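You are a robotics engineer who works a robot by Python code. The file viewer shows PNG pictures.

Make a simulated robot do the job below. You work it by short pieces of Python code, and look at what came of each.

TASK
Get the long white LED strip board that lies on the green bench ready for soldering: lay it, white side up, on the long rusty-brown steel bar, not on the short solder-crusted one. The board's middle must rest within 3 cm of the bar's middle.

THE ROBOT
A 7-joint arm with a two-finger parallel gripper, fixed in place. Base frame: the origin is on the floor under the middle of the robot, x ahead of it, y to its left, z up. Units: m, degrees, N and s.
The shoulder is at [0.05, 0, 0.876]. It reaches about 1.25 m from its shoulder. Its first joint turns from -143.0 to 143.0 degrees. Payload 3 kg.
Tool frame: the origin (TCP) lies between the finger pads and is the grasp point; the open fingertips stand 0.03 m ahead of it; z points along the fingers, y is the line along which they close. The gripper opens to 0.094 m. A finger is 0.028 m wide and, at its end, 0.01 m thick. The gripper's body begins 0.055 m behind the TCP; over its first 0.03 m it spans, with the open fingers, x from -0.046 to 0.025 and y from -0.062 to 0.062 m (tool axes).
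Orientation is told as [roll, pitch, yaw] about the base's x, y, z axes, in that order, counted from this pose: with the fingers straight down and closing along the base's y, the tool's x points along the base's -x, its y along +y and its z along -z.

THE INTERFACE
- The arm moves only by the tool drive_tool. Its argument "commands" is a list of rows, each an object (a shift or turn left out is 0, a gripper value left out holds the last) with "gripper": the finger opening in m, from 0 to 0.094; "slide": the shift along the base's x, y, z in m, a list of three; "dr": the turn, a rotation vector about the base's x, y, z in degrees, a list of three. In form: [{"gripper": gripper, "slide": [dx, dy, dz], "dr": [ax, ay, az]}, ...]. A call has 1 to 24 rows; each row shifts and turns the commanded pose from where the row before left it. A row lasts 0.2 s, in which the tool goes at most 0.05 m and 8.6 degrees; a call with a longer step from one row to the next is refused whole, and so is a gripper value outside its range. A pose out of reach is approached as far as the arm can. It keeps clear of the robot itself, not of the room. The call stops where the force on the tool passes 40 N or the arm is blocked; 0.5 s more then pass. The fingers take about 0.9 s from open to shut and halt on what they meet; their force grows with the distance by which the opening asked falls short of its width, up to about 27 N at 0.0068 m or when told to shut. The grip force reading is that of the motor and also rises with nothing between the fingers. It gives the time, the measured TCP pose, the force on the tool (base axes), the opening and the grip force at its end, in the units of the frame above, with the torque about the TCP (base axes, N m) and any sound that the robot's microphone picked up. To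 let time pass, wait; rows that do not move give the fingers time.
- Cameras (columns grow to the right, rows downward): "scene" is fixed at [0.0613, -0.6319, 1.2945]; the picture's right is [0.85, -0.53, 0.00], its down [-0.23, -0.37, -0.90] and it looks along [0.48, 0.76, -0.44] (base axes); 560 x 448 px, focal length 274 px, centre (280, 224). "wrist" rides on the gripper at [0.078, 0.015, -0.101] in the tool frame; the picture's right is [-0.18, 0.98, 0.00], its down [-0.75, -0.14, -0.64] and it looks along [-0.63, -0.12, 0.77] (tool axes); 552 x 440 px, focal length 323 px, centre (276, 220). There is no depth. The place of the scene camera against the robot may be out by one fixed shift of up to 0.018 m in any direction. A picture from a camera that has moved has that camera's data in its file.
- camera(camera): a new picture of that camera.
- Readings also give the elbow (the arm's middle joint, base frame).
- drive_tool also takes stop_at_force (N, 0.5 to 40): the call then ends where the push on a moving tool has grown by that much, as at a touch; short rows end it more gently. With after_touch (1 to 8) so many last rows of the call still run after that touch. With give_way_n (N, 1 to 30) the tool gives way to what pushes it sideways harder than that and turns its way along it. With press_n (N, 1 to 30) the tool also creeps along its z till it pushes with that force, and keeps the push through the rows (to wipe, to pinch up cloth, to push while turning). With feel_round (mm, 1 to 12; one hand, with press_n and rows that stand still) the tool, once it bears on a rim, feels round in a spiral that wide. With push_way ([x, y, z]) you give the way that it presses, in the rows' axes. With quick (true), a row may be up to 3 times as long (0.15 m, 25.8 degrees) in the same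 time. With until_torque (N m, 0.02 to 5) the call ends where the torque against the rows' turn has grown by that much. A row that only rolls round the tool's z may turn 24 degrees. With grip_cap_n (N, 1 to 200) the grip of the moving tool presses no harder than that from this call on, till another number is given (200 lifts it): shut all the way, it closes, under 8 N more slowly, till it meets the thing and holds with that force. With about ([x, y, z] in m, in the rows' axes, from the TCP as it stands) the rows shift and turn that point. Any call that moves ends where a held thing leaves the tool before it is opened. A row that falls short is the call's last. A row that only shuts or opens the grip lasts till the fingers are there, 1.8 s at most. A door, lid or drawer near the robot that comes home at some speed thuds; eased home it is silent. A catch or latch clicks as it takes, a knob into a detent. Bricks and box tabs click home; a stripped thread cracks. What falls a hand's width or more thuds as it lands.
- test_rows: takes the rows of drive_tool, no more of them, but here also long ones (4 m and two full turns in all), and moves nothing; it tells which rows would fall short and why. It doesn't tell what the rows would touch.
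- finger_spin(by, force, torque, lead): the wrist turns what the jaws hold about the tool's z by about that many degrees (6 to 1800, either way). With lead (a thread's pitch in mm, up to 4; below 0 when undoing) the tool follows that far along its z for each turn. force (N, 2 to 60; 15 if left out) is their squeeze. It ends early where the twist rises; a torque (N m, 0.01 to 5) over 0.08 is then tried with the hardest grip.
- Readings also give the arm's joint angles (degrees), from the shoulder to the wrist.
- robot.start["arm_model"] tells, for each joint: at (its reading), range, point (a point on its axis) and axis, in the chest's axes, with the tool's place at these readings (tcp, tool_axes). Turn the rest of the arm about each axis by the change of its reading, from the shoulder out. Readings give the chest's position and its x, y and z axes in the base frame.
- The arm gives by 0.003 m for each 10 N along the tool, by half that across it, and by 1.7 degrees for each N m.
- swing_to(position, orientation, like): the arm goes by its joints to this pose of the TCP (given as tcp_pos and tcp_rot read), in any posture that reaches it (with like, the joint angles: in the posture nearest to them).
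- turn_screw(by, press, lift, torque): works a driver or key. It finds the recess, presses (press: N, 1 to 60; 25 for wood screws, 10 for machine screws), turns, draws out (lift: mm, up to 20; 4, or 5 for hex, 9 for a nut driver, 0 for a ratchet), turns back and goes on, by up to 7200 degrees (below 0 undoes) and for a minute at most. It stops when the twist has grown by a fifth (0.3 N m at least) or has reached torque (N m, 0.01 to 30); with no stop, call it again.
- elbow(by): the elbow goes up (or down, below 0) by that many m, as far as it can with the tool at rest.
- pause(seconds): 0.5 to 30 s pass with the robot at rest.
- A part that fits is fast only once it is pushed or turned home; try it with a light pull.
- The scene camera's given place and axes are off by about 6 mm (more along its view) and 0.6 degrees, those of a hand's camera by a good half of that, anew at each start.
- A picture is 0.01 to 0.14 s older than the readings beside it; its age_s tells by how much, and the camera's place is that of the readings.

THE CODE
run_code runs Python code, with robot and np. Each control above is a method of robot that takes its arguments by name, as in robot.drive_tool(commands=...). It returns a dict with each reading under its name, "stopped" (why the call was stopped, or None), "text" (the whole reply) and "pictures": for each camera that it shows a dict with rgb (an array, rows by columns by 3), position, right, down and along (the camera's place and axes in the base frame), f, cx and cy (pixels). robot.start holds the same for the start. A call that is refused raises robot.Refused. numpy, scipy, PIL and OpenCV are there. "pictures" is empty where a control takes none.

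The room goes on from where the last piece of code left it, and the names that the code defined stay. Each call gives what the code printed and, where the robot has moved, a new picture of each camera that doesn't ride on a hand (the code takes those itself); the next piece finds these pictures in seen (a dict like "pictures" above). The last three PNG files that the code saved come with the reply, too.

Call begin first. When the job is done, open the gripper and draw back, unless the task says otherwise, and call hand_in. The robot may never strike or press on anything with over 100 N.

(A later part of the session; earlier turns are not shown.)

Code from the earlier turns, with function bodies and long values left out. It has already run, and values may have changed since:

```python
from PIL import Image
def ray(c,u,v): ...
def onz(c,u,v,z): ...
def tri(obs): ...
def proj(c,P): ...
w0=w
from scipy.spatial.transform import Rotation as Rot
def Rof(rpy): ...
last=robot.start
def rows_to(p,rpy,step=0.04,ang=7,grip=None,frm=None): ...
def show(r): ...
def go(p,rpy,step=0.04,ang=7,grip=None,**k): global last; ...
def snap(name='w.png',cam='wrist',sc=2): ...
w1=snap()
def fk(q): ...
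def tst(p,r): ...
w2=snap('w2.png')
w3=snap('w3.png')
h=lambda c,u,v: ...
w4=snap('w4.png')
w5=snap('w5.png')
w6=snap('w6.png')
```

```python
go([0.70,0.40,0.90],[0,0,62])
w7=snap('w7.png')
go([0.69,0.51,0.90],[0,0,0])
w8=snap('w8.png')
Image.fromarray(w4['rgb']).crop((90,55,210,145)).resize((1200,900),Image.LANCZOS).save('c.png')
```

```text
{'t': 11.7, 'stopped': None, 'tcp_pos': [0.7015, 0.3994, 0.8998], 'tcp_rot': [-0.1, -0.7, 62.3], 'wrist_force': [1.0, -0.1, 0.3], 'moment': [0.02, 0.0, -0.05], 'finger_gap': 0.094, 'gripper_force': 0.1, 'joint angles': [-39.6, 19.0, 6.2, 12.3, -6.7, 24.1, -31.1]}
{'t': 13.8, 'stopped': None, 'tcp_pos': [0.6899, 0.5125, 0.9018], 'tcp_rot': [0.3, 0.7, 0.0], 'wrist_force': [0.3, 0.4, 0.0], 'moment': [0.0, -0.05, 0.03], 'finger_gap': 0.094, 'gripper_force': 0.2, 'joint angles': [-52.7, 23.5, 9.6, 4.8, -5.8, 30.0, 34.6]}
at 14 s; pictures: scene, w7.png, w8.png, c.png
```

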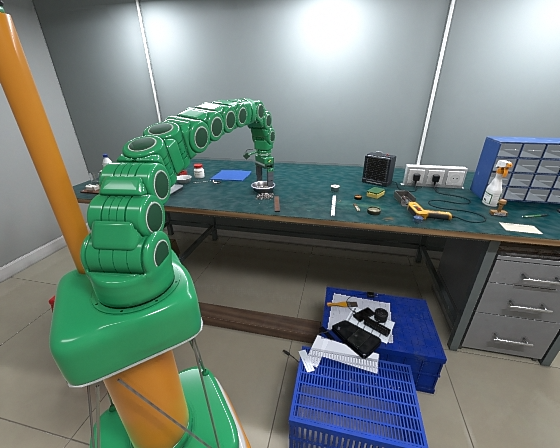

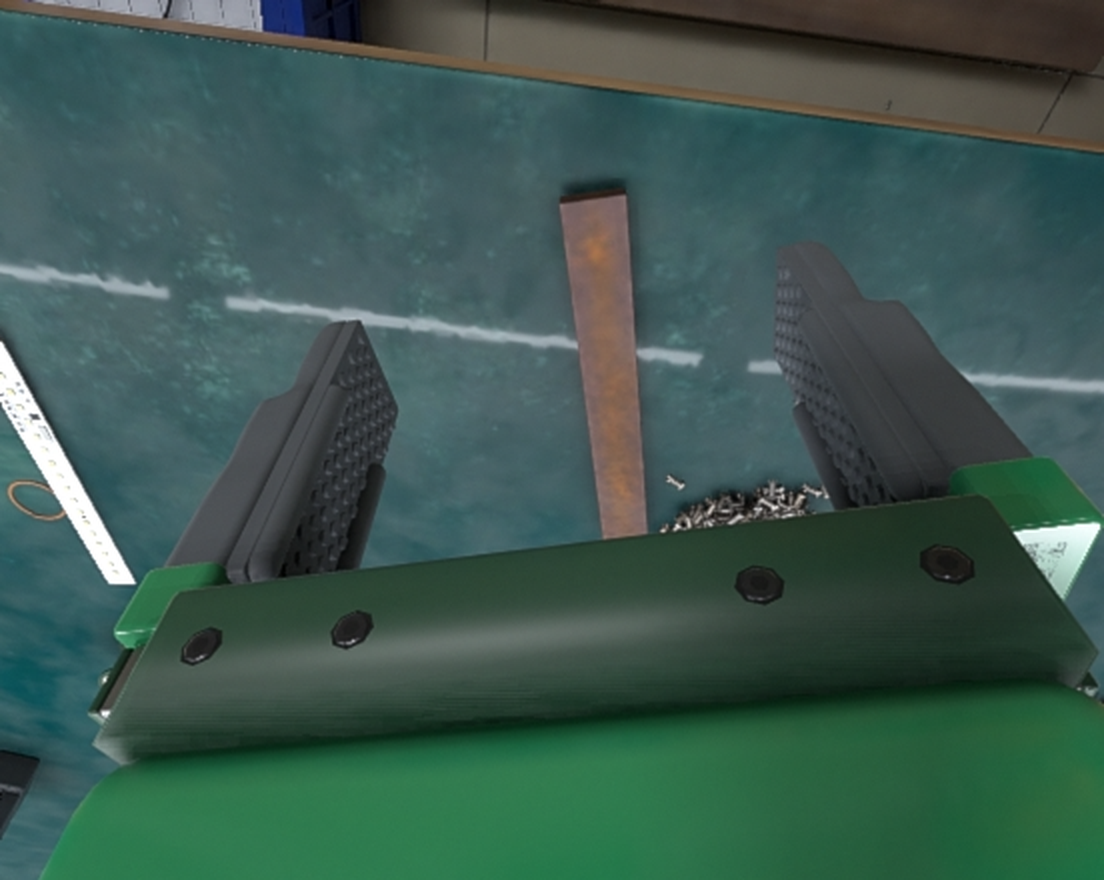

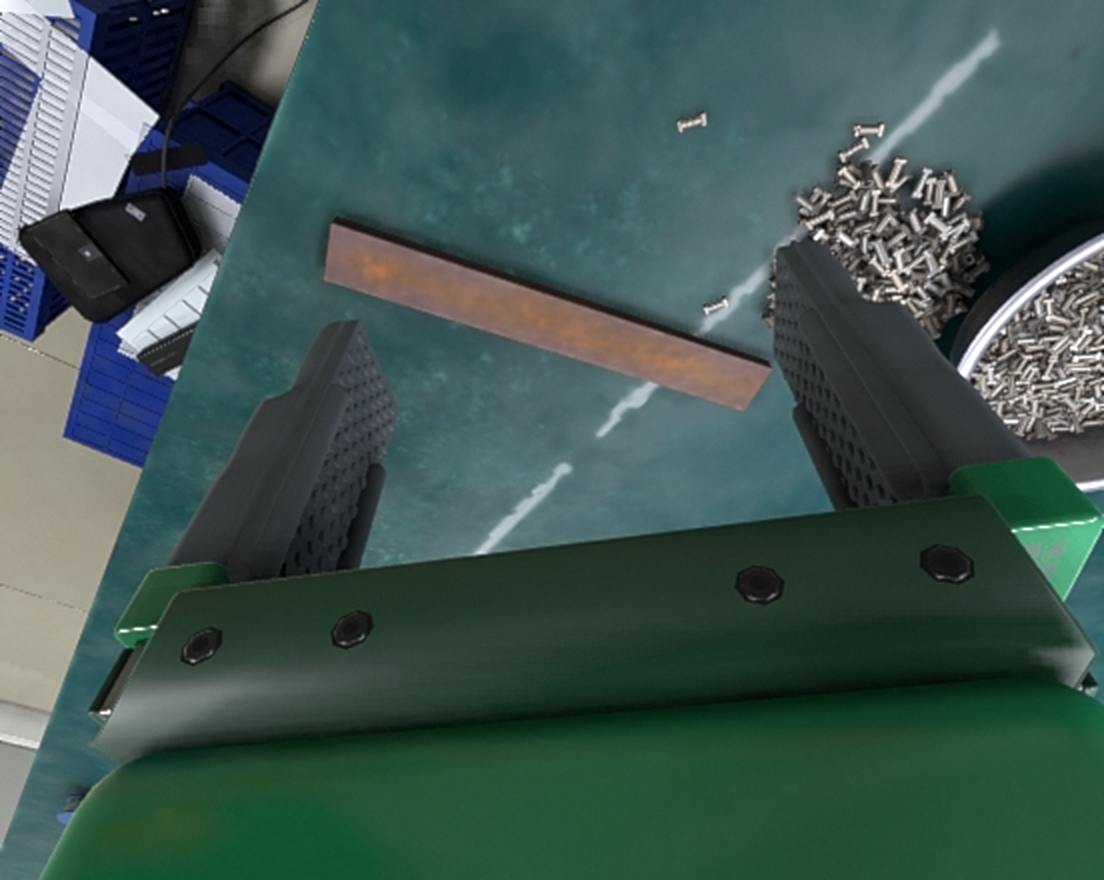

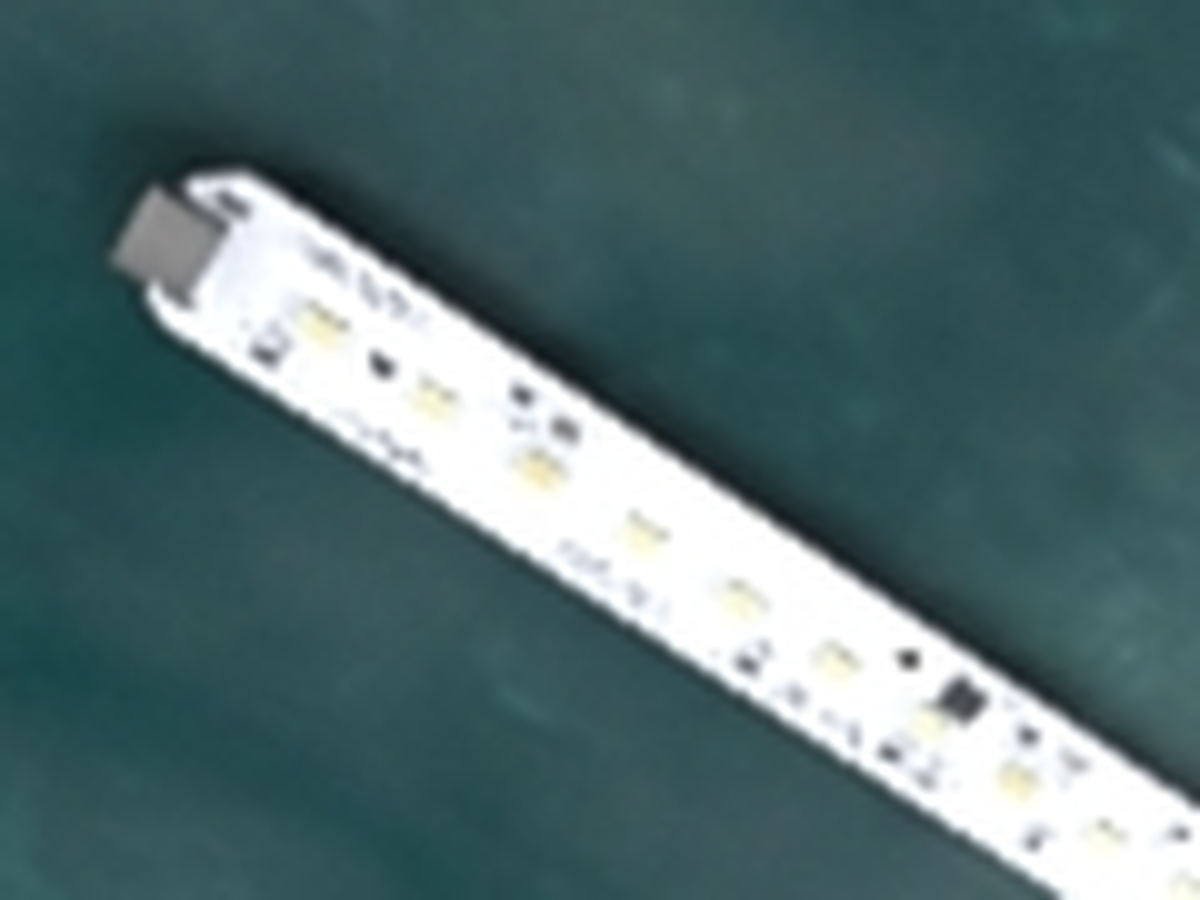

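```python
def T(n,o):
    x,e=tri(o);print(n,x,np.round(np.array(e)*1000,1));return x
b1=T('bar nearR(top)',[h(w7,559,203),h(w8,324,280)])
b2=T('bar nearL(top)',[h(w7,626,194),h(w8,331,223)])
b3=T('bar farR',[h(w5,693,318),h(w6,589,372),h(w8,744,410)])
b4=T('bar farL',[h(w5,742,303),h(w6,649,363),h(w8,770,369)])
T('screw',[h(w5,904,65),h(w6,885,122),h(w8,692,122)])
T('screw2',[h(w5,763,218),h(w6,688,272),h(w7,675,482),h(w8,716,306)])
T('ring',[h(w1,562,481),h(w2,531,236),h(w3,536,324),h(w4,548,408)])
T('chip2',[h(w1,585.5,405.5),h(w2,557.5,121),h(w3,571,222.5),h(w4,493,328),h(w5,96,274)])
T('chip1',[h(w1,566,308),h(w3,531,46),h(w4,372,250)])
f1=T('farR',[h(w2,575,321),h(w3,584,393),h(w4,647,449),h(w7,109,584)])
f2=T('farL',[h(w2,601,318),h(w3,613,389),h(w4,665,437),h(w7,135,584)])
T('near',[h(w1,535,182),h(w4,207,154)])
T('nearR',[h(w1,518,194),h(w4,211,174)])
T('nearL',[h(w1,552,191),h(w4,229,144)])
print((b1+b2+b3+b4)/4,np.linalg.norm(b1-b2),np.linalg.norm(b3-b4),np.linalg.norm(b1-b3),np.degrees(np.arctan2(*(b3+b4-b1-b2)[1::-1])))
Image.fromarray(w8['rgb']).crop((150,90,400,220)).resize((1250,650),Image.LANCZOS).save('c.png')
```

```text
bar nearR(top) [0.7094 0.4127 0.7515] [2.9 2.9]
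bar nearL(top) [0.687  0.4254 0.7525] [2.8 2.8]
bar farR [0.8091 0.584  0.755 ] [1.2 0.3 1.5]
bar farL [0.7869 0.5954 0.7567] [0.9 0.5 1.1]
screw [0.6777 0.5661 0.7515] [0.9 1.3 2. ]
screw2 [0.7532 0.5734 0.7482] [0.7 0.8 2.1 3. ]
ring [1.0435 0.3634 0.749 ] [1.3 1.5 0.9 1.3]
chip2 [0.9796 0.3354 0.7504] [1.1 0.8 1.8 1.3 1.6]
chip1 [0.931  0.2835 0.7519] [1.8 1.  0.8]
farR [1.0878 0.4286 0.7461] [1.1 1.8 1.4 2.4]
farL [1.0744 0.439  0.7474] [1.2 1.8 1.4 3.4]
near [0.8822 0.2284 0.7553] [1.6 1.6]
nearR [0.8925 0.2251 0.7522] [1.2 1.2]
nearL [0.8804 0.2378 0.7533] [0.5 0.5]
[0.7481 0.5044 0.7539] 0.025792971043284315 0.02508014901619715 0.19828135695226262 59.67249069856463
at 14 s; pictures: c.png
```

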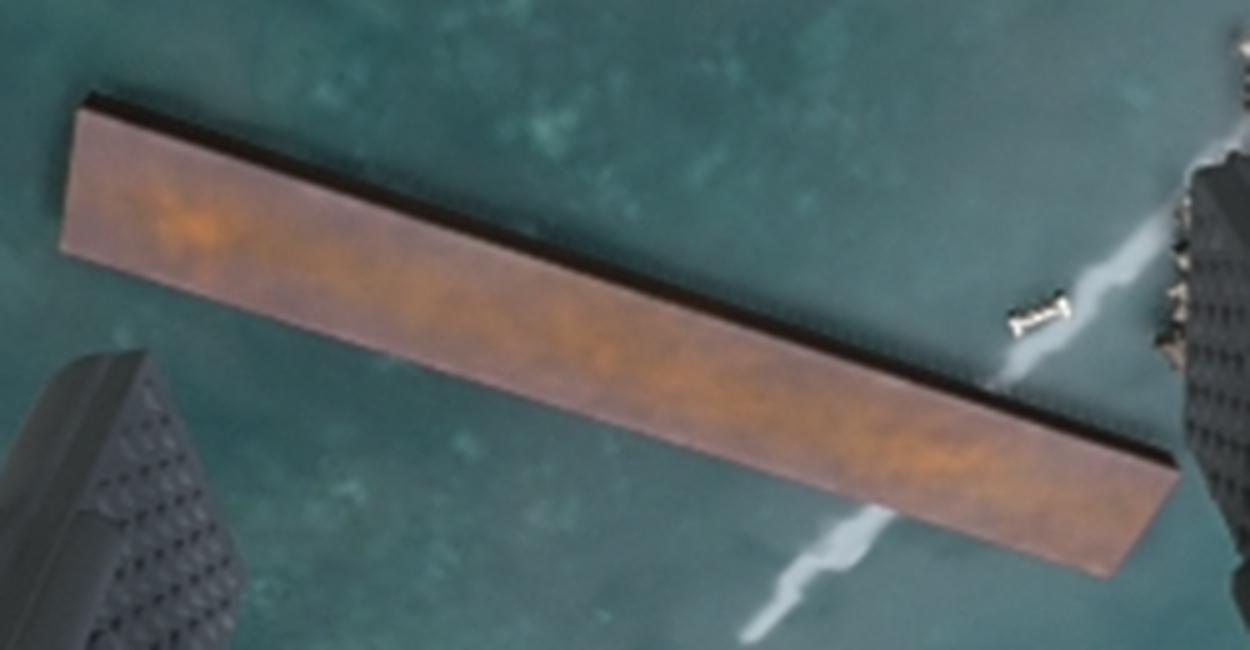

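```python
from scipy.optimize import least_squares
F={'b1':[h(w7,559,203),h(w8,324,280),h(w0,668,377)],
'b2':[h(w7,626,194),h(w8,331,223),h(w0,686,348)],
'b3':[h(w5,693,318),h(w6,589,372),h(w8,744,410),h(w1,1054,416)],
'b4':[h(w5,742,303),h(w6,649,363),h(w8,770,369)],
'screw':[h(w5,904,65),h(w6,885,122),h(w8,692,122),h(w0,920,294)],
'screw2':[h(w5,763,218),h(w6,688,272),h(w7,675,482),h(w8,716,306)],
'ring':[h(w1,562,481),h(w2,531,236),h(w3,536,324),h(w4,548,408)],
'chip2':[h(w1,585.5,405.5),h(w2,557.5,121),h(w3,571,222.5),h(w4,493,328),h(w5,96,274),h(w7,35,420)],
'chip1':[h(w1,566,308),h(w3,531,46),h(w4,372,250)],
'farR':[h(w2,575,321),h(w3,584,393),h(w4,647,449),h(w7,109,584)],
'farL':[h(w2,601,318),h(w3,613,389),h(w4,665,437),h(w7,135,584)],
'near':[h(w1,535,182),h(w4,207,154)],
'nearR':[h(w1,518,194),h(w4,211,174)],
'nearL':[h(w1,552,191),h(w4,229,144)],
'spool':[h(w2,605,422),h(w3,617,485),h(w6,33,600)],
'flux':[h(w1,441,551),h(w4,501,526)],
'stain':[h(w1,116,279),h(w4,76,439)]}
del F['flux']
def corr(c,d):
    M=np.array([c['right'],c['down'],c['along']]).T
    M2=M@Rot.from_rotvec(d[3:6]).as_matrix()
    o=dict(c);o['position']=np.array(c['position'])+M@d[:3];o['right'],o['down'],o['along']=M2.T
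    return o
names=list(F)
x0=np.concatenate([np.zeros(6)]+[tri(F[n])[0] for n in names])
def res(x):
    r=list(x[:3]/0.003)+list(x[3:6]/np.radians(0.35))
    for i,n in enumerate(names):
        for c,u_,v_ in F[n]:
            a,b=proj(corr(c,x[:6]),x[6+3*i:9+3*i]);r+=[(a-u_)/0.6,(b-v_)/0.6]
    return np.array(r)
print('before',np.sqrt(np.mean(res(x0)[6:]**2))*0.6)
sol=least_squares(res,x0,loss='soft_l1');D=sol.x[:6]
print(D[:3],np.degrees(D[3:]),np.sqrt(np.mean(sol.fun[6:]**2))*0.6)
P={n:sol.x[6+3*i:9+3*i] for i,n in enumerate(names)}
for n in names:print(n,P[n],[np.round(np.array(proj(corr(c,D),P[n]))-[a,b],1).tolist() for c,a,b in F[n]])
```

```text
before 1.274441759259828
[-0.004  -0.0025 -0.0029] [-0.58   -0.0624 -0.1182] 0.5281377903824358
b1 [0.7099 0.4084 0.7521] [[-0.5, 0.4], [-0.3, -1.4], [0.1, 0.1]]
b2 [0.6877 0.4212 0.7536] [[-0.7, 0.8], [-0.5, -0.5], [0.2, -0.4]]
b3 [0.8116 0.5814 0.7544] [[0.6, 0.7], [0.5, -0.4], [-0.4, 0.5], [-0.5, -0.1]]
b4 [0.7896 0.5936 0.7545] [[0.4, 0.2], [-0.1, -0.9], [0.1, 0.5]]
screw [0.6786 0.5638 0.748 ] [[1.1, -0.0], [-0.6, 0.0], [-0.3, 0.1], [0.3, -0.3]]
screw2 [0.7552 0.5705 0.7482] [[0.9, 0.6], [-0.3, -0.0], [-0.2, 0.0], [-0.4, -0.3]]
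ring [1.0461 0.3596 0.7497] [[0.4, -0.6], [-0.9, 1.0], [0.4, -0.2], [-0.1, 0.1]]
chip2 [0.9816 0.3314 0.7513] [[0.4, -0.4], [-0.3, 1.0], [0.7, -0.9], [0.1, 0.4], [0.2, 0.4], [-1.0, -0.7]]
chip1 [0.9323 0.2788 0.7531] [[-0.2, 0.1], [0.2, -0.4], [0.1, 1.1]]
farR [1.0898 0.4246 0.7485] [[-0.4, 0.6], [0.8, -0.7], [-0.2, 0.1], [-0.0, 0.1]]
farL [1.0767 0.4352 0.7494] [[-0.7, -0.2], [0.5, -0.7], [0.2, 0.1], [-0.2, 0.8]]
near [0.8829 0.2239 0.7566] [[0.1, -0.2], [0.0, 0.1]]
nearR [0.893  0.2205 0.7538] [[0.2, -0.8], [0.1, 0.4]]
nearL [0.8807 0.2329 0.7539] [[0.2, -2.1], [0.1, 0.6]]
spool [1.1397 0.4883 0.7793] [[-0.0, 0.7], [0.2, -0.1], [-0.1, -0.3]]
stain [1.0667 0.0635 0.7478] [[0.0, -0.1], [0.0, 0.1]]
at 14 s; pictures: none, as the robot has not moved
```

```python
go([0.80,0.38,0.90],[0,-8,-20])
print(robot.test_rows(commands=rows_to([0.865,0.315,0.815],[0,-25,-40]))['text'])
go([0.865,0.315,0.815],[0,-25,-40],step=0.025)
w9=snap('w9.png')
```

```text
{'t': 15.4, 'stopped': None, 'tcp_pos': [0.8009, 0.3768, 0.9033], 'tcp_rot': [0.1, -8.3, -20.4], 'wrist_force': [0.4, -0.1, 0.5], 'moment': [0.0, 0.01, 0.0], 'finger_gap': 0.094, 'gripper_force': 0.0, 'joint angles': [-50.3, 23.8, 14.4, 4.0, -14.4, 28.1, 43.2]}
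every row is in reach
{'t': 17.2, 'stopped': None, 'tcp_pos': [0.8649, 0.3146, 0.814], 'tcp_rot': [0.0, -25.0, -39.7], 'wrist_force': [-0.2, 0.2, 0.4], 'moment': [0.03, -0.04, 0.01], 'finger_gap': 0.094, 'gripper_force': 0.1, 'joint angles': [-57.4, 29.3, 19.5, 0.6, -23.1, 25.6, 60.8]}
at 17 s; pictures: scene, w9.png
```

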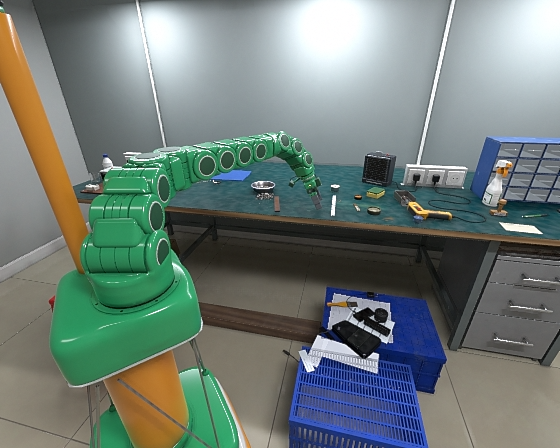

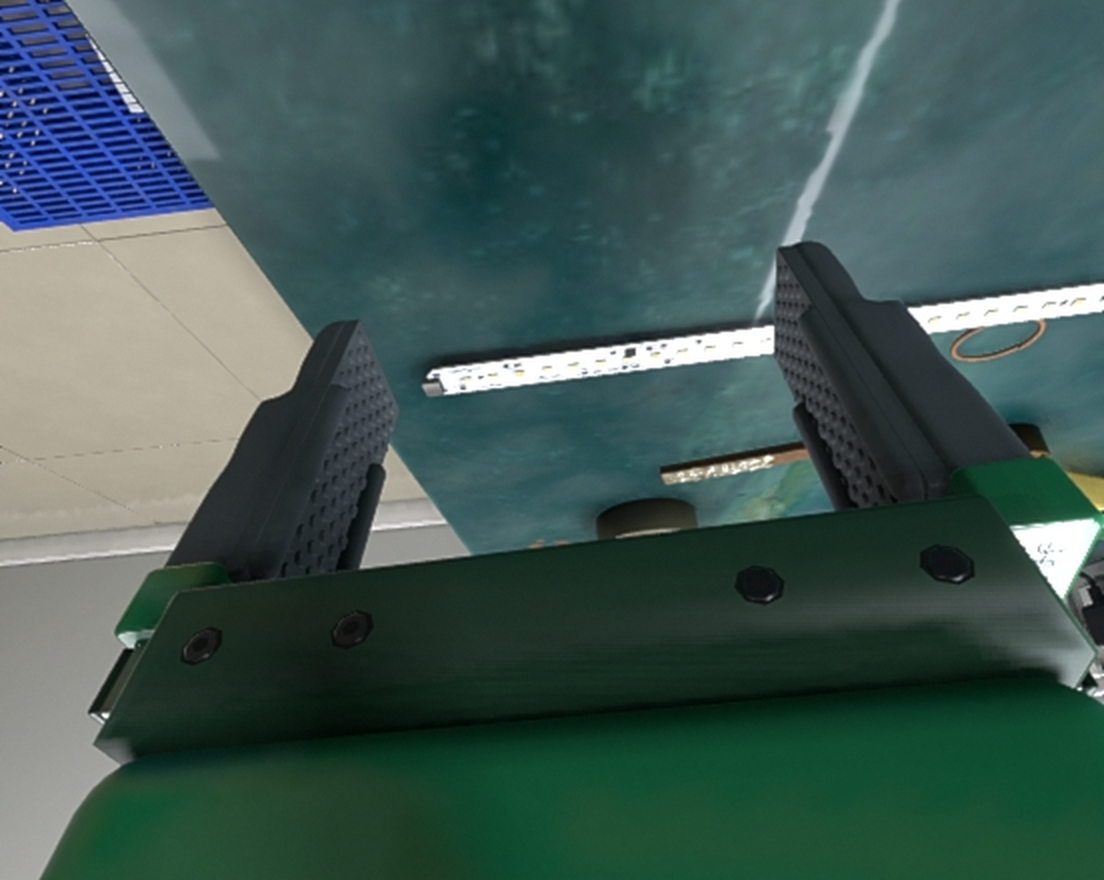

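```python
Image.fromarray(w9['rgb']).crop((200,150,400,215)).resize((1600,520),Image.LANCZOS).save('c.png')
Image.fromarray(w9['rgb']).crop((440,125,552,190)).resize((896,520),Image.LANCZOS).save('c2.png')
H=lambda c,u,v:(corr(c,D),u/2-0.25,v/2-0.25)
T('chip1',[H(w1,566,308),H(w3,531,46),H(w4,372,250),H(w9,630,353)])
T('ring',[H(w1,562,481),H(w2,531,236),H(w3,536,324),H(w4,548,408),H(w9,998,340)])
T('nearL',[H(w1,552,191),H(w4,229,144),H(w9,434,368)])
T('nearR',[H(w1,518,194),H(w4,211,174),H(w9,446,396)])
```

```text
chip1 [0.9318 0.2787 0.7534] [0.2 0.5 0.8 0.3]
ring [1.0463 0.3598 0.7496] [1.1 1.5 0.5 0.1 0.2]
nearL [0.8813 0.2334 0.754 ] [1.3 1.2 0.2]
nearR [0.8932 0.2208 0.7548] [0.3 1.  0.8]
at 17 s; pictures: c.png, c2.png
```

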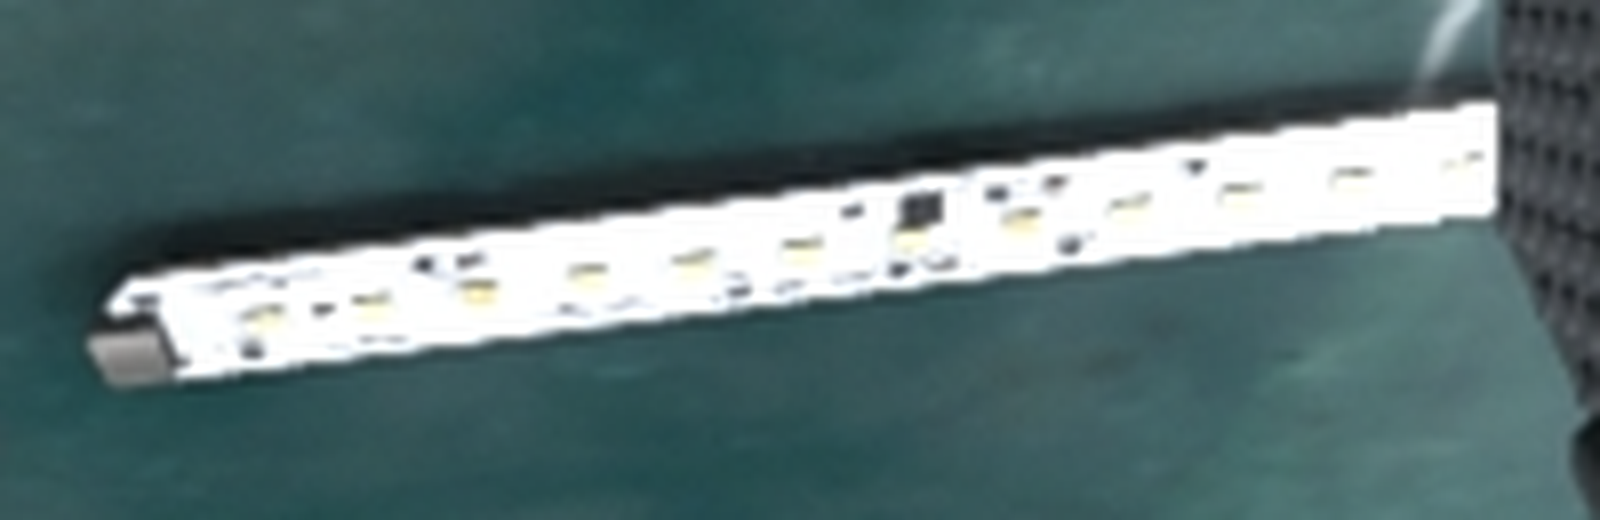

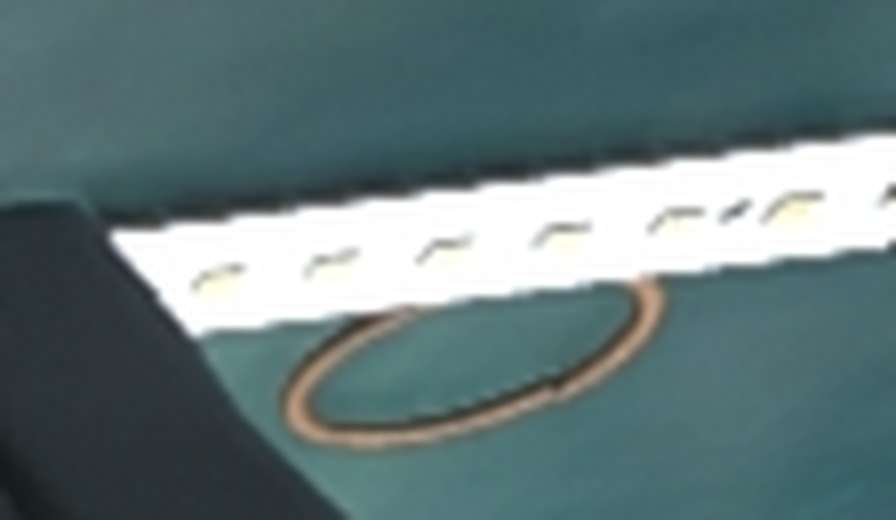

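```python
c=corr(w9,D);Rt=Rof(last['tcp_rot']);pt=np.array(last['tcp_pos'])
def tool_on_y(u_,v_,y):
    p,d=ray(c,u_/2-.25,v_/2-.25);p=Rt.T@(p-pt);d=Rt.T@d
    return p+d*(y-p[1])/d[1]
for uv in[(779,248),(774,352),(795,405)]:print(tool_on_y(*uv,0.047))
for uv in[(359,321),(398,408),(386,462)]:print(tool_on_y(*uv,-0.047))
Image.fromarray(w9['rgb']).crop((110,100,480,300)).resize((1480,800),Image.LANCZOS).save('c.png')
sN=np.array([0.885,0.225,0.754]);sF=(P['farR']+P['farL'])/2
n0=(np.array([0.8813,0.2334,0.754])+np.array([0.8932,0.2208,0.7548]))/2
su=(sF-n0);su[2]=0;su/=np.linalg.norm(su);yawS=np.degrees(np.arctan2(su[1],su[0]))
sN=n0-su*0.003;sM=(sN+sF)/2
print(yawS,sN,sF,sM,np.linalg.norm(sF-sN))
bM=(P['b1']+P['b2']+P['b3']+P['b4'])/4;bu=P['b3']+P['b4']-P['b1']-P['b2'];bu[2]=0;bu/=np.linalg.norm(bu);yawB=np.degrees(np.arctan2(bu[1],bu[0]))
print(bM,yawB)
bv=np.array([-bu[1],bu[0],0])
for uv in[(662,425),(676,445),(668,357),(700,438),(666,530)]:
    q=onz(*H(w6,*uv),0.75)-bM;print(uv,q@bu,q@bv)
```

```text
[0.0184 0.047  0.0253]
[-0.0077  0.047   0.0255]
[-0.0096  0.047   0.0076]
[ 0.016  -0.047   0.0286]
[-0.0106 -0.047   0.0295]
[-0.0125 -0.047   0.0108]
45.97645781198794 [0.8852 0.2249 0.7544] [1.0833 0.4299 0.749 ] [0.9842 0.3274 0.7517] 0.28510025389863813
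[0.7497 0.5011 0.7536] 59.48136225978317
(662, 425) 0.14764573289085567 0.01640130682274543
(676, 445) 0.1645126484116024 0.02256024060823758
(668, 357) 0.10347182088766017 0.021112237251783048
(700, 438) 0.16158067776537377 0.03445552327731539
(666, 530) 0.24407724772006184 0.014086032805769214
at 17 s; pictures: c.png
```

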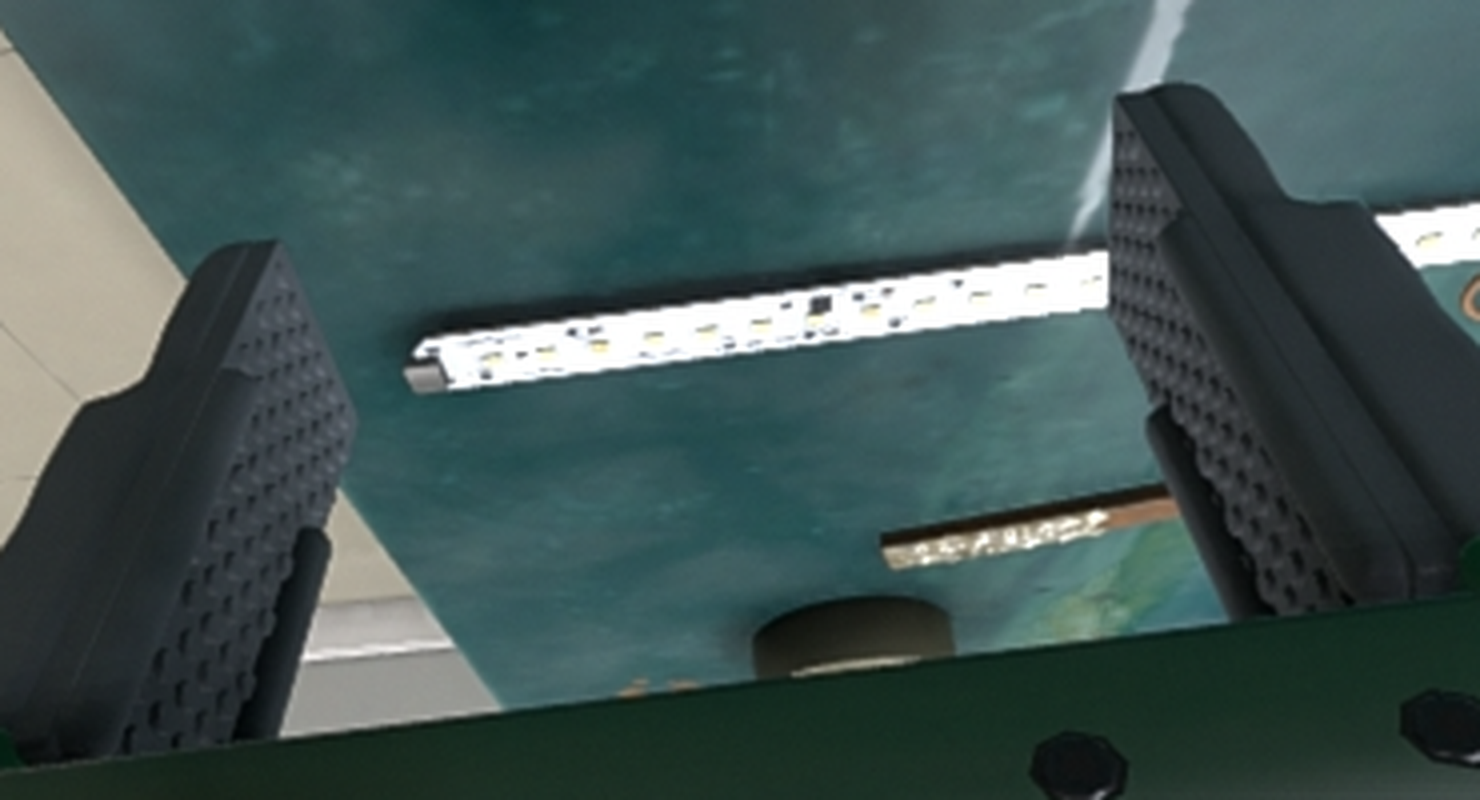

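```python
go([0.87,0.31,0.87],[0,-25,-35],step=0.025)
G=sM-su*0.008;G[2]=0.781
LEAN=30
rows=rows_to([0.93,0.28,0.87],[0,-LEAN,yawS]);print(robot.test_rows(commands=rows)['text'])
go([0.93,0.28,0.87],[0,-LEAN,yawS],grip=0.045)
def chain(*wp):
    frm=(np.array(last['tcp_pos']),last['tcp_rot']);rows=[]
    for p,r in wp:
        rows+=rows_to(p,r,step=0.05,ang=8,frm=frm);frm=(np.array(p),r)
    return robot.test_rows(commands=rows)['text']
B=bM-bu*0.008;B[2]=0.787
print(G,B)
print(chain((G+[0,0,0.04],[0,-LEAN,yawS]),(G-[0,0,.004],[0,-LEAN,yawS]),(G+[0,0,0.04],[0,-LEAN,yawS]),(B+[0,0,0.04],[0,-LEAN,yawB]),(B,[0,-LEAN,yawB])))
```

```text
{'t': 18.2, 'stopped': None, 'tcp_pos': [0.8685, 0.3131, 0.8701], 'tcp_rot': [-0.2, -25.0, -35.0], 'wrist_force': [-0.1, 0.3, -0.4], 'moment': [0.0, 0.0, -0.01], 'finger_gap': 0.094, 'gripper_force': 0.1, 'joint angles': [-56.6, 27.2, 19.2, 1.3, -25.8, 25.6, 55.7]}
every row is in reach
{'t': 21.0, 'stopped': None, 'tcp_pos': [0.9291, 0.2776, 0.869], 'tcp_rot': [-0.3, -30.0, 46.2], 'wrist_force': [-0.1, -0.5, 0.0], 'moment': [-0.03, -0.04, 0.0], 'finger_gap': 0.0455, 'gripper_force': 0.1, 'joint angles': [-30.0, 24.1, 12.2, 7.1, 14.4, 18.3, -47.0]}
[0.9787 0.3217 0.781 ] [0.7456 0.4942 0.787 ]
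every row is in reach
at 21 s; pictures: scene
```

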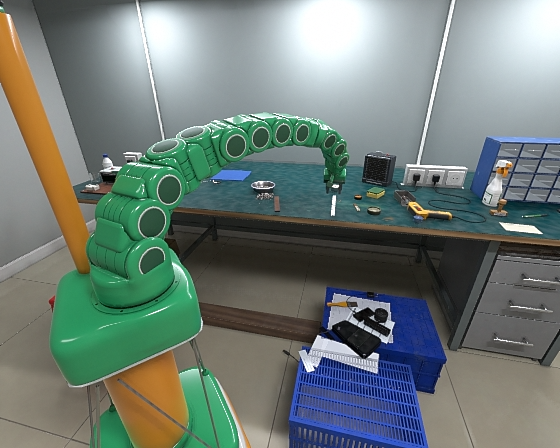

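```python
go(G+[0,0,0.02],[0,-LEAN,yawS],step=0.02,grip=0.036)
last=robot.pause(seconds=0.5);show(last)
w10=snap('w10.png')
from PIL import ImageDraw
def overlay(c,pts,name,sc=2,crop=None):
    im=Image.fromarray(c['rgb']).resize((c['rgb'].shape[1]*sc,c['rgb'].shape[0]*sc),Image.LANCZOS);d=ImageDraw.Draw(im)
    for p,col in pts:
        a,b=proj(corr(c,D),p);a=(a+.5)*sc;b=(b+.5)*sc;d.ellipse((a-2,b-2,a+2,b+2),fill=col)
    if crop:im=im.crop([x*sc for x in crop])
    im.save(name)
Rt=Rof(last['tcp_rot']);pt=np.array(last['tcp_pos']);g=last['finger_gap']/2
pts=[(sM+su*s_,'red') for s_ in np.arange(-0.06,0.141,0.02)]+[(pt+Rt@[x,y,0.03],'blue') for x in(-.014,.014) for y in(-g,g)]
overlay(w10,pts,'w10.png')
```

```text
{'t': 22.6, 'stopped': None, 'tcp_pos': [0.978, 0.3228, 0.8], 'tcp_rot': [0.1, -29.8, 45.9], 'wrist_force': [-0.3, -0.1, -0.6], 'moment': [0.0, 0.01, 0.03], 'finger_gap': 0.0362, 'gripper_force': 0.0, 'joint angles': [-17.0, 33.6, 1.7, -5.2, 16.6, 24.9, -32.9]}
{'t': 23.1, 'stopped': None, 'tcp_pos': [0.9793, 0.3227, 0.7988], 'tcp_rot': [0.2, -29.9, 45.9], 'wrist_force': [0.7, -0.4, 0.2], 'moment': [-0.03, -0.03, 0.02], 'finger_gap': 0.0362, 'gripper_force': 0.1, 'joint angles': [-16.9, 33.7, 1.7, -5.3, 16.8, 24.9, -33.0]}
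at 23 s; pictures: scene, w10.png
```

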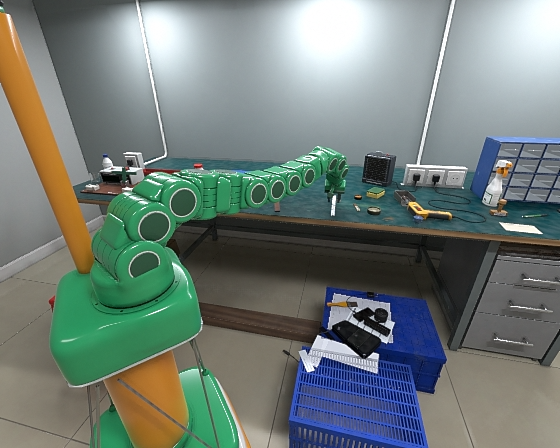

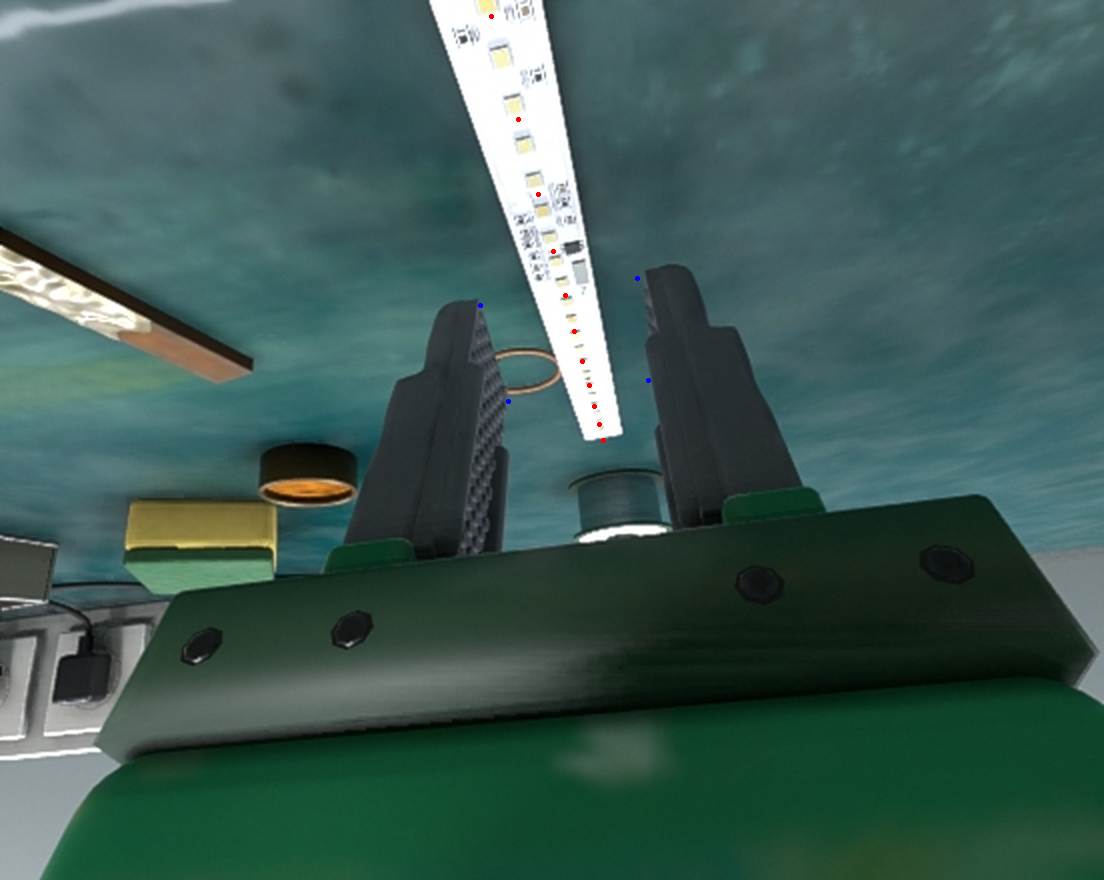

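```python
print(last['elbow'])
last=robot.drive_tool(commands=[{'slide':[0,0,-0.003]}]*3+[{'slide':[0,0,-0.001]}]*14,stop_at_force=3)
print(last['text'])
w11=snap('w11.png')
```

```text
[0.6379, 0.1553, 1.0097]
t: 26.7
tcp_pos: [0.9786, 0.3207, 0.7837]
tcp_rot: [0.1, -30.1, 45.9]
wrist_force: [0.3, -1.5, 1.6]
moment: [-0.05, -0.02, -0.02]
finger_gap: 0.0363
gripper_force: 0.1
joint angles: [-15.8, 34.1, 0.9, -5.4, 16.4, 24.5, -32.9]
elbow: [0.634, 0.1523, 0.9973]
joints allow a turn about the tool's z of: [200.0, -140.0]
chest position: [0.0006, 0.0001, 0.9616]
chest axes: [[1.0, 0.0, -0.0001], [0.0, 1.0, 0.0], [0.0001, 0.0, 1.0]]
stopped in row 15: the force on the tool changed by as much as was asked; the commanded pose now lies on the row's line, as far along as the tool got
at 27 s; pictures: scene, w11.png
```

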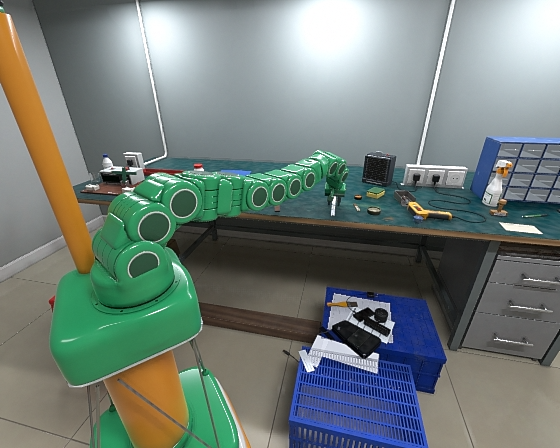

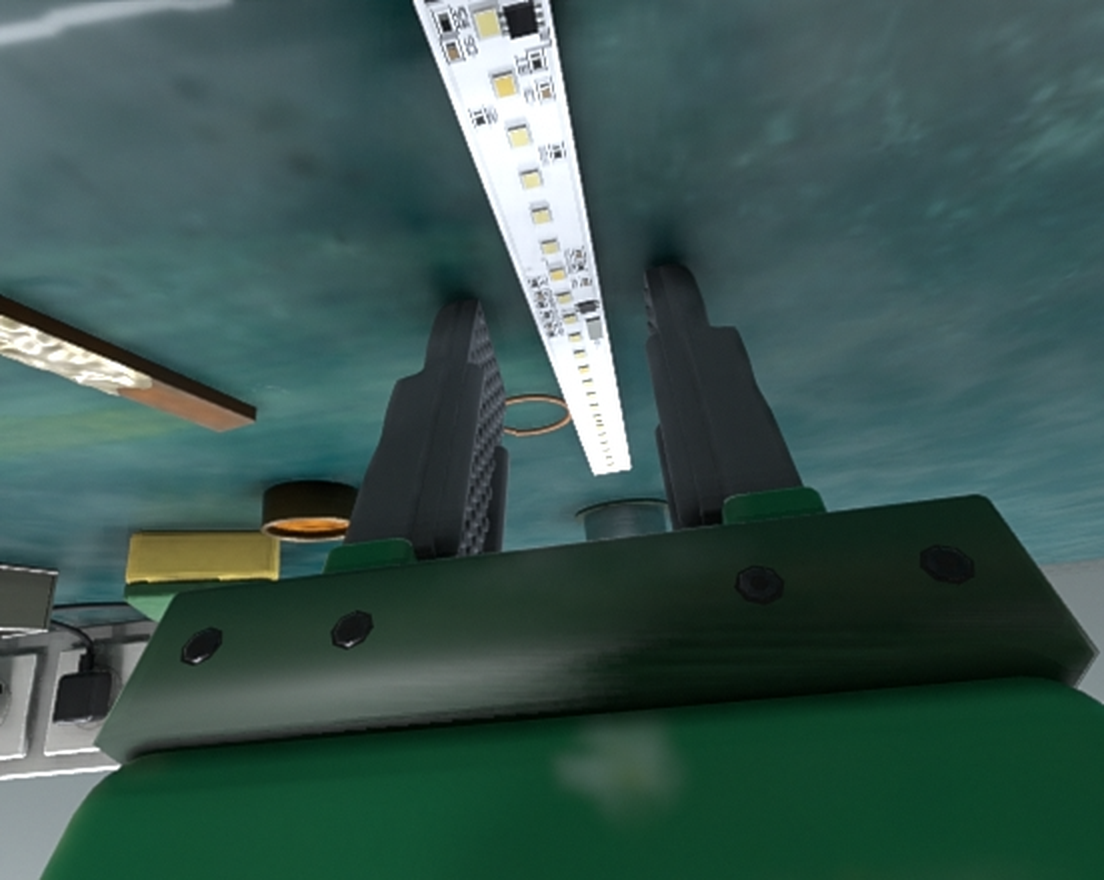

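```python
last=robot.pause(seconds=0.6);show(last)
last=robot.drive_tool(commands=[{'gripper':0.024},{'gripper':0.024}]);show(last)
last=robot.drive_tool(commands=[{'gripper':0.0}]+[{}]*5,grip_cap_n=16);print(last['text'])
w12=snap('w12.png')
```

```text
{'t': 27.3, 'stopped': None, 'tcp_pos': [0.9786, 0.3208, 0.7837], 'tcp_rot': [0.0, -30.1, 45.9], 'wrist_force': [-1.3, -1.3, 1.3], 'moment': [-0.08, -0.01, -0.04], 'finger_gap': 0.0363, 'gripper_force': 0.5, 'joint angles': [-15.8, 34.1, 0.9, -5.4, 16.4, 24.5, -32.9]}
{'t': 28.0, 'stopped': None, 'tcp_pos': [0.9785, 0.3211, 0.7837], 'tcp_rot': [0.2, -29.9, 45.9], 'wrist_force': [-1.1, 0.1, 1.3], 'moment': [0.01, 0.01, 0.0], 'finger_gap': 0.0243, 'gripper_force': 0.0, 'joint angles': [-15.8, 34.0, 0.9, -5.2, 16.4, 24.4, -33.0]}
t: 29.8
tcp_pos: [0.9787, 0.3207, 0.7837]
tcp_rot: [0.1, -29.9, 45.9]
wrist_force: [-1.9, -1.1, 1.6]
mean force: [-0.32, 0.05, 1.68]
moment: [-0.04, 0.04, -0.02]
finger_gap: 0.0152
gripper_force: 16.2
joint angles: [-15.9, 34.2, 1.0, -5.4, 16.3, 24.6, -32.8]
elbow: [0.6355, 0.1547, 0.9965]
joints allow a turn about the tool's z of: [200.0, -140.0]
chest position: [0.0006, 0.0002, 0.9616]
chest axes: [[1.0, 0.0, -0.0001], [0.0, 1.0, -0.0001], [0.0001, 0.0001, 1.0]]
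at 30 s; pictures: scene, w12.png
```

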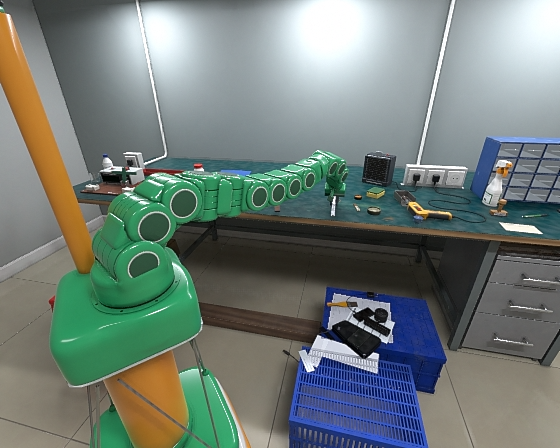

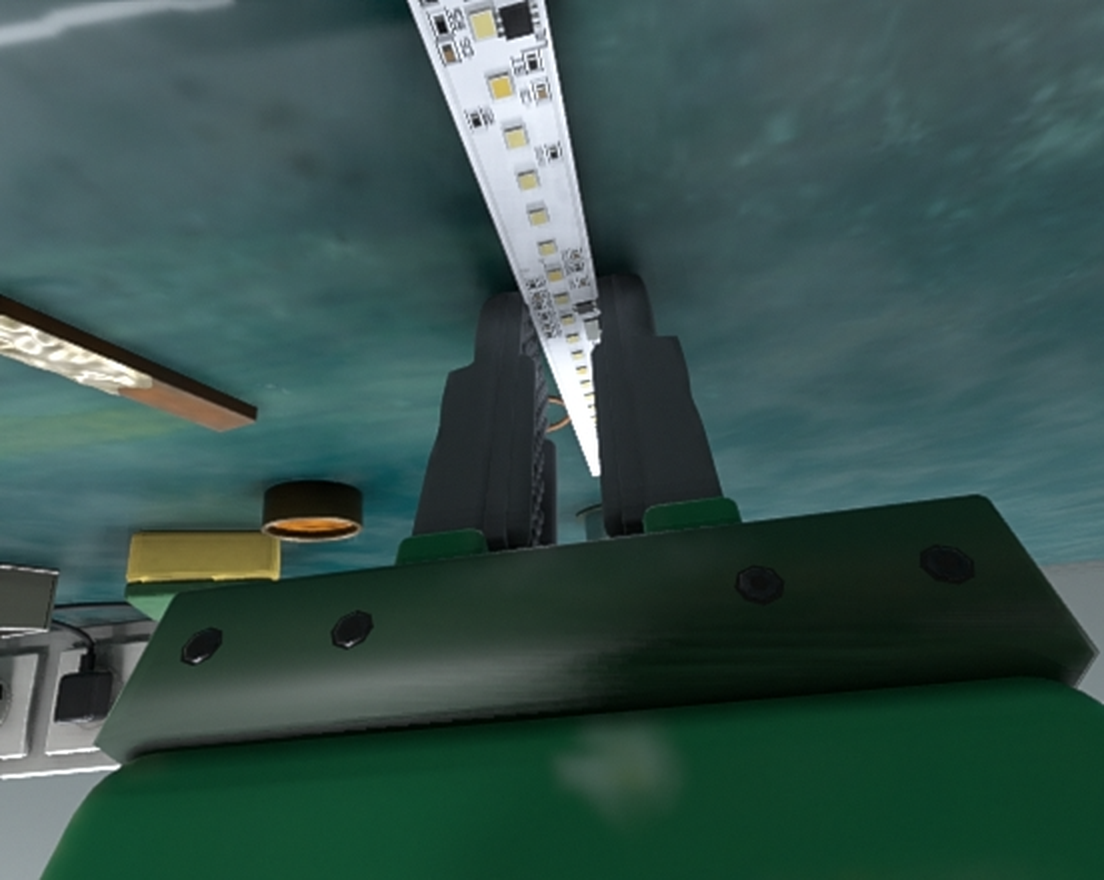

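```python
last=robot.drive_tool(commands=[{'slide':[0,0,0.001]}]*4+[{'slide':[0,0,0.002]}]*5+[{}]*3);print(last['text'])
w13=snap('w13.png')
```

```text
t: 32.3
tcp_pos: [0.9782, 0.3206, 0.7952]
tcp_rot: [0.0, -29.9, 45.8]
wrist_force: [0.7, -0.4, 0.0]
mean force: [0.17, -0.33, -0.1]
moment: [0.05, 0.03, 0.0]
finger_gap: 0.0152
gripper_force: 15.6
joint angles: [-14.9, 32.4, 0.2, -3.0, 16.2, 23.1, -33.7]
elbow: [0.6363, 0.1549, 1.0273]
joints allow a turn about the tool's z of: [200.0, -140.0]
chest position: [0.0006, 0.0002, 0.9616]
chest axes: [[1.0, 0.0, -0.0001], [0.0, 1.0, -0.0001], [0.0001, 0.0001, 1.0]]
at 32 s; pictures: scene, w13.png
```

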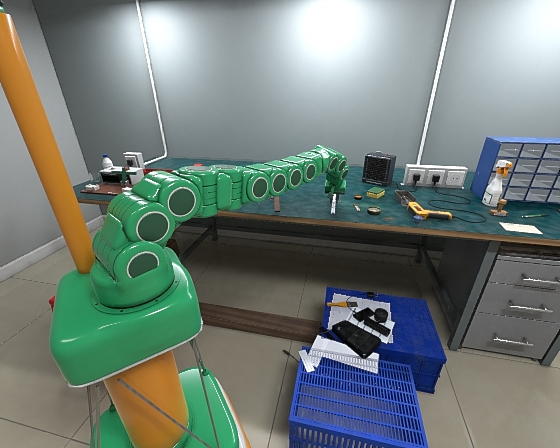

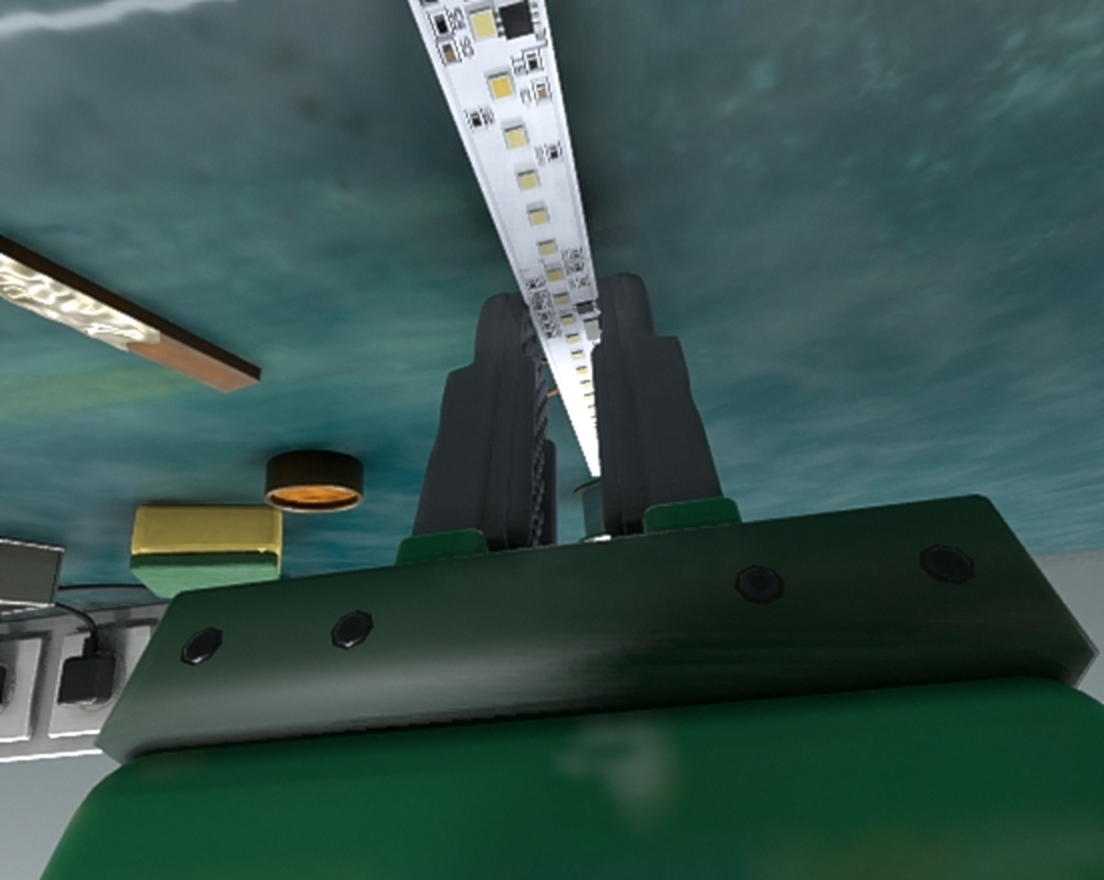

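```python
go([G[0]-0.004,G[1]-0.004,0.825],[0,-LEAN,yawS],step=0.006)
print(chain(([B[0],B[1],0.825],[0,-LEAN,yawB]),([B[0],B[1],0.785],[0,-LEAN,yawB])))
go([B[0],B[1],0.825],[0,-LEAN,yawB],step=0.013)
last=robot.pause(seconds=0.5);show(last)
w14=snap('w14.png')
overlay(w14,[(P[n],'red') for n in('b1','b2','b3','b4')]+[(bM+bu*s_,'blue') for s_ in np.arange(-0.1,0.101,0.02)],'w14.png')
```

```text
{'t': 34.0, 'stopped': None, 'tcp_pos': [0.9765, 0.3183, 0.8257], 'tcp_rot': [0.1, -29.8, 45.9], 'wrist_force': [0.9, 0.1, -0.5], 'moment': [-0.01, -0.04, 0.0], 'finger_gap': 0.0152, 'gripper_force': 16.1, 'joint angles': [-14.6, 30.8, 0.0, -1.6, 16.2, 22.8, -33.9]}
every row is in reach
{'t': 39.0, 'stopped': None, 'tcp_pos': [0.7452, 0.4949, 0.827], 'tcp_rot': [0.0, -30.1, 59.7], 'wrist_force': [-0.1, 0.6, -1.2], 'moment': [0.0, -0.01, -0.01], 'finger_gap': 0.0152, 'gripper_force': 16.2, 'joint angles': [-20.4, 20.4, -8.8, 15.6, 37.8, 10.6, -50.0]}
{'t': 39.5, 'stopped': None, 'tcp_pos': [0.7455, 0.4947, 0.8271], 'tcp_rot': [0.0, -30.2, 59.7], 'wrist_force': [-0.8, 1.0, -0.4], 'moment': [-0.05, 0.02, 0.03], 'finger_gap': 0.0152, 'gripper_force': 16.5, 'joint angles': [-20.4, 20.4, -8.7, 15.6, 37.9, 10.6, -50.1]}
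at 40 s; pictures: scene, w14.png
```

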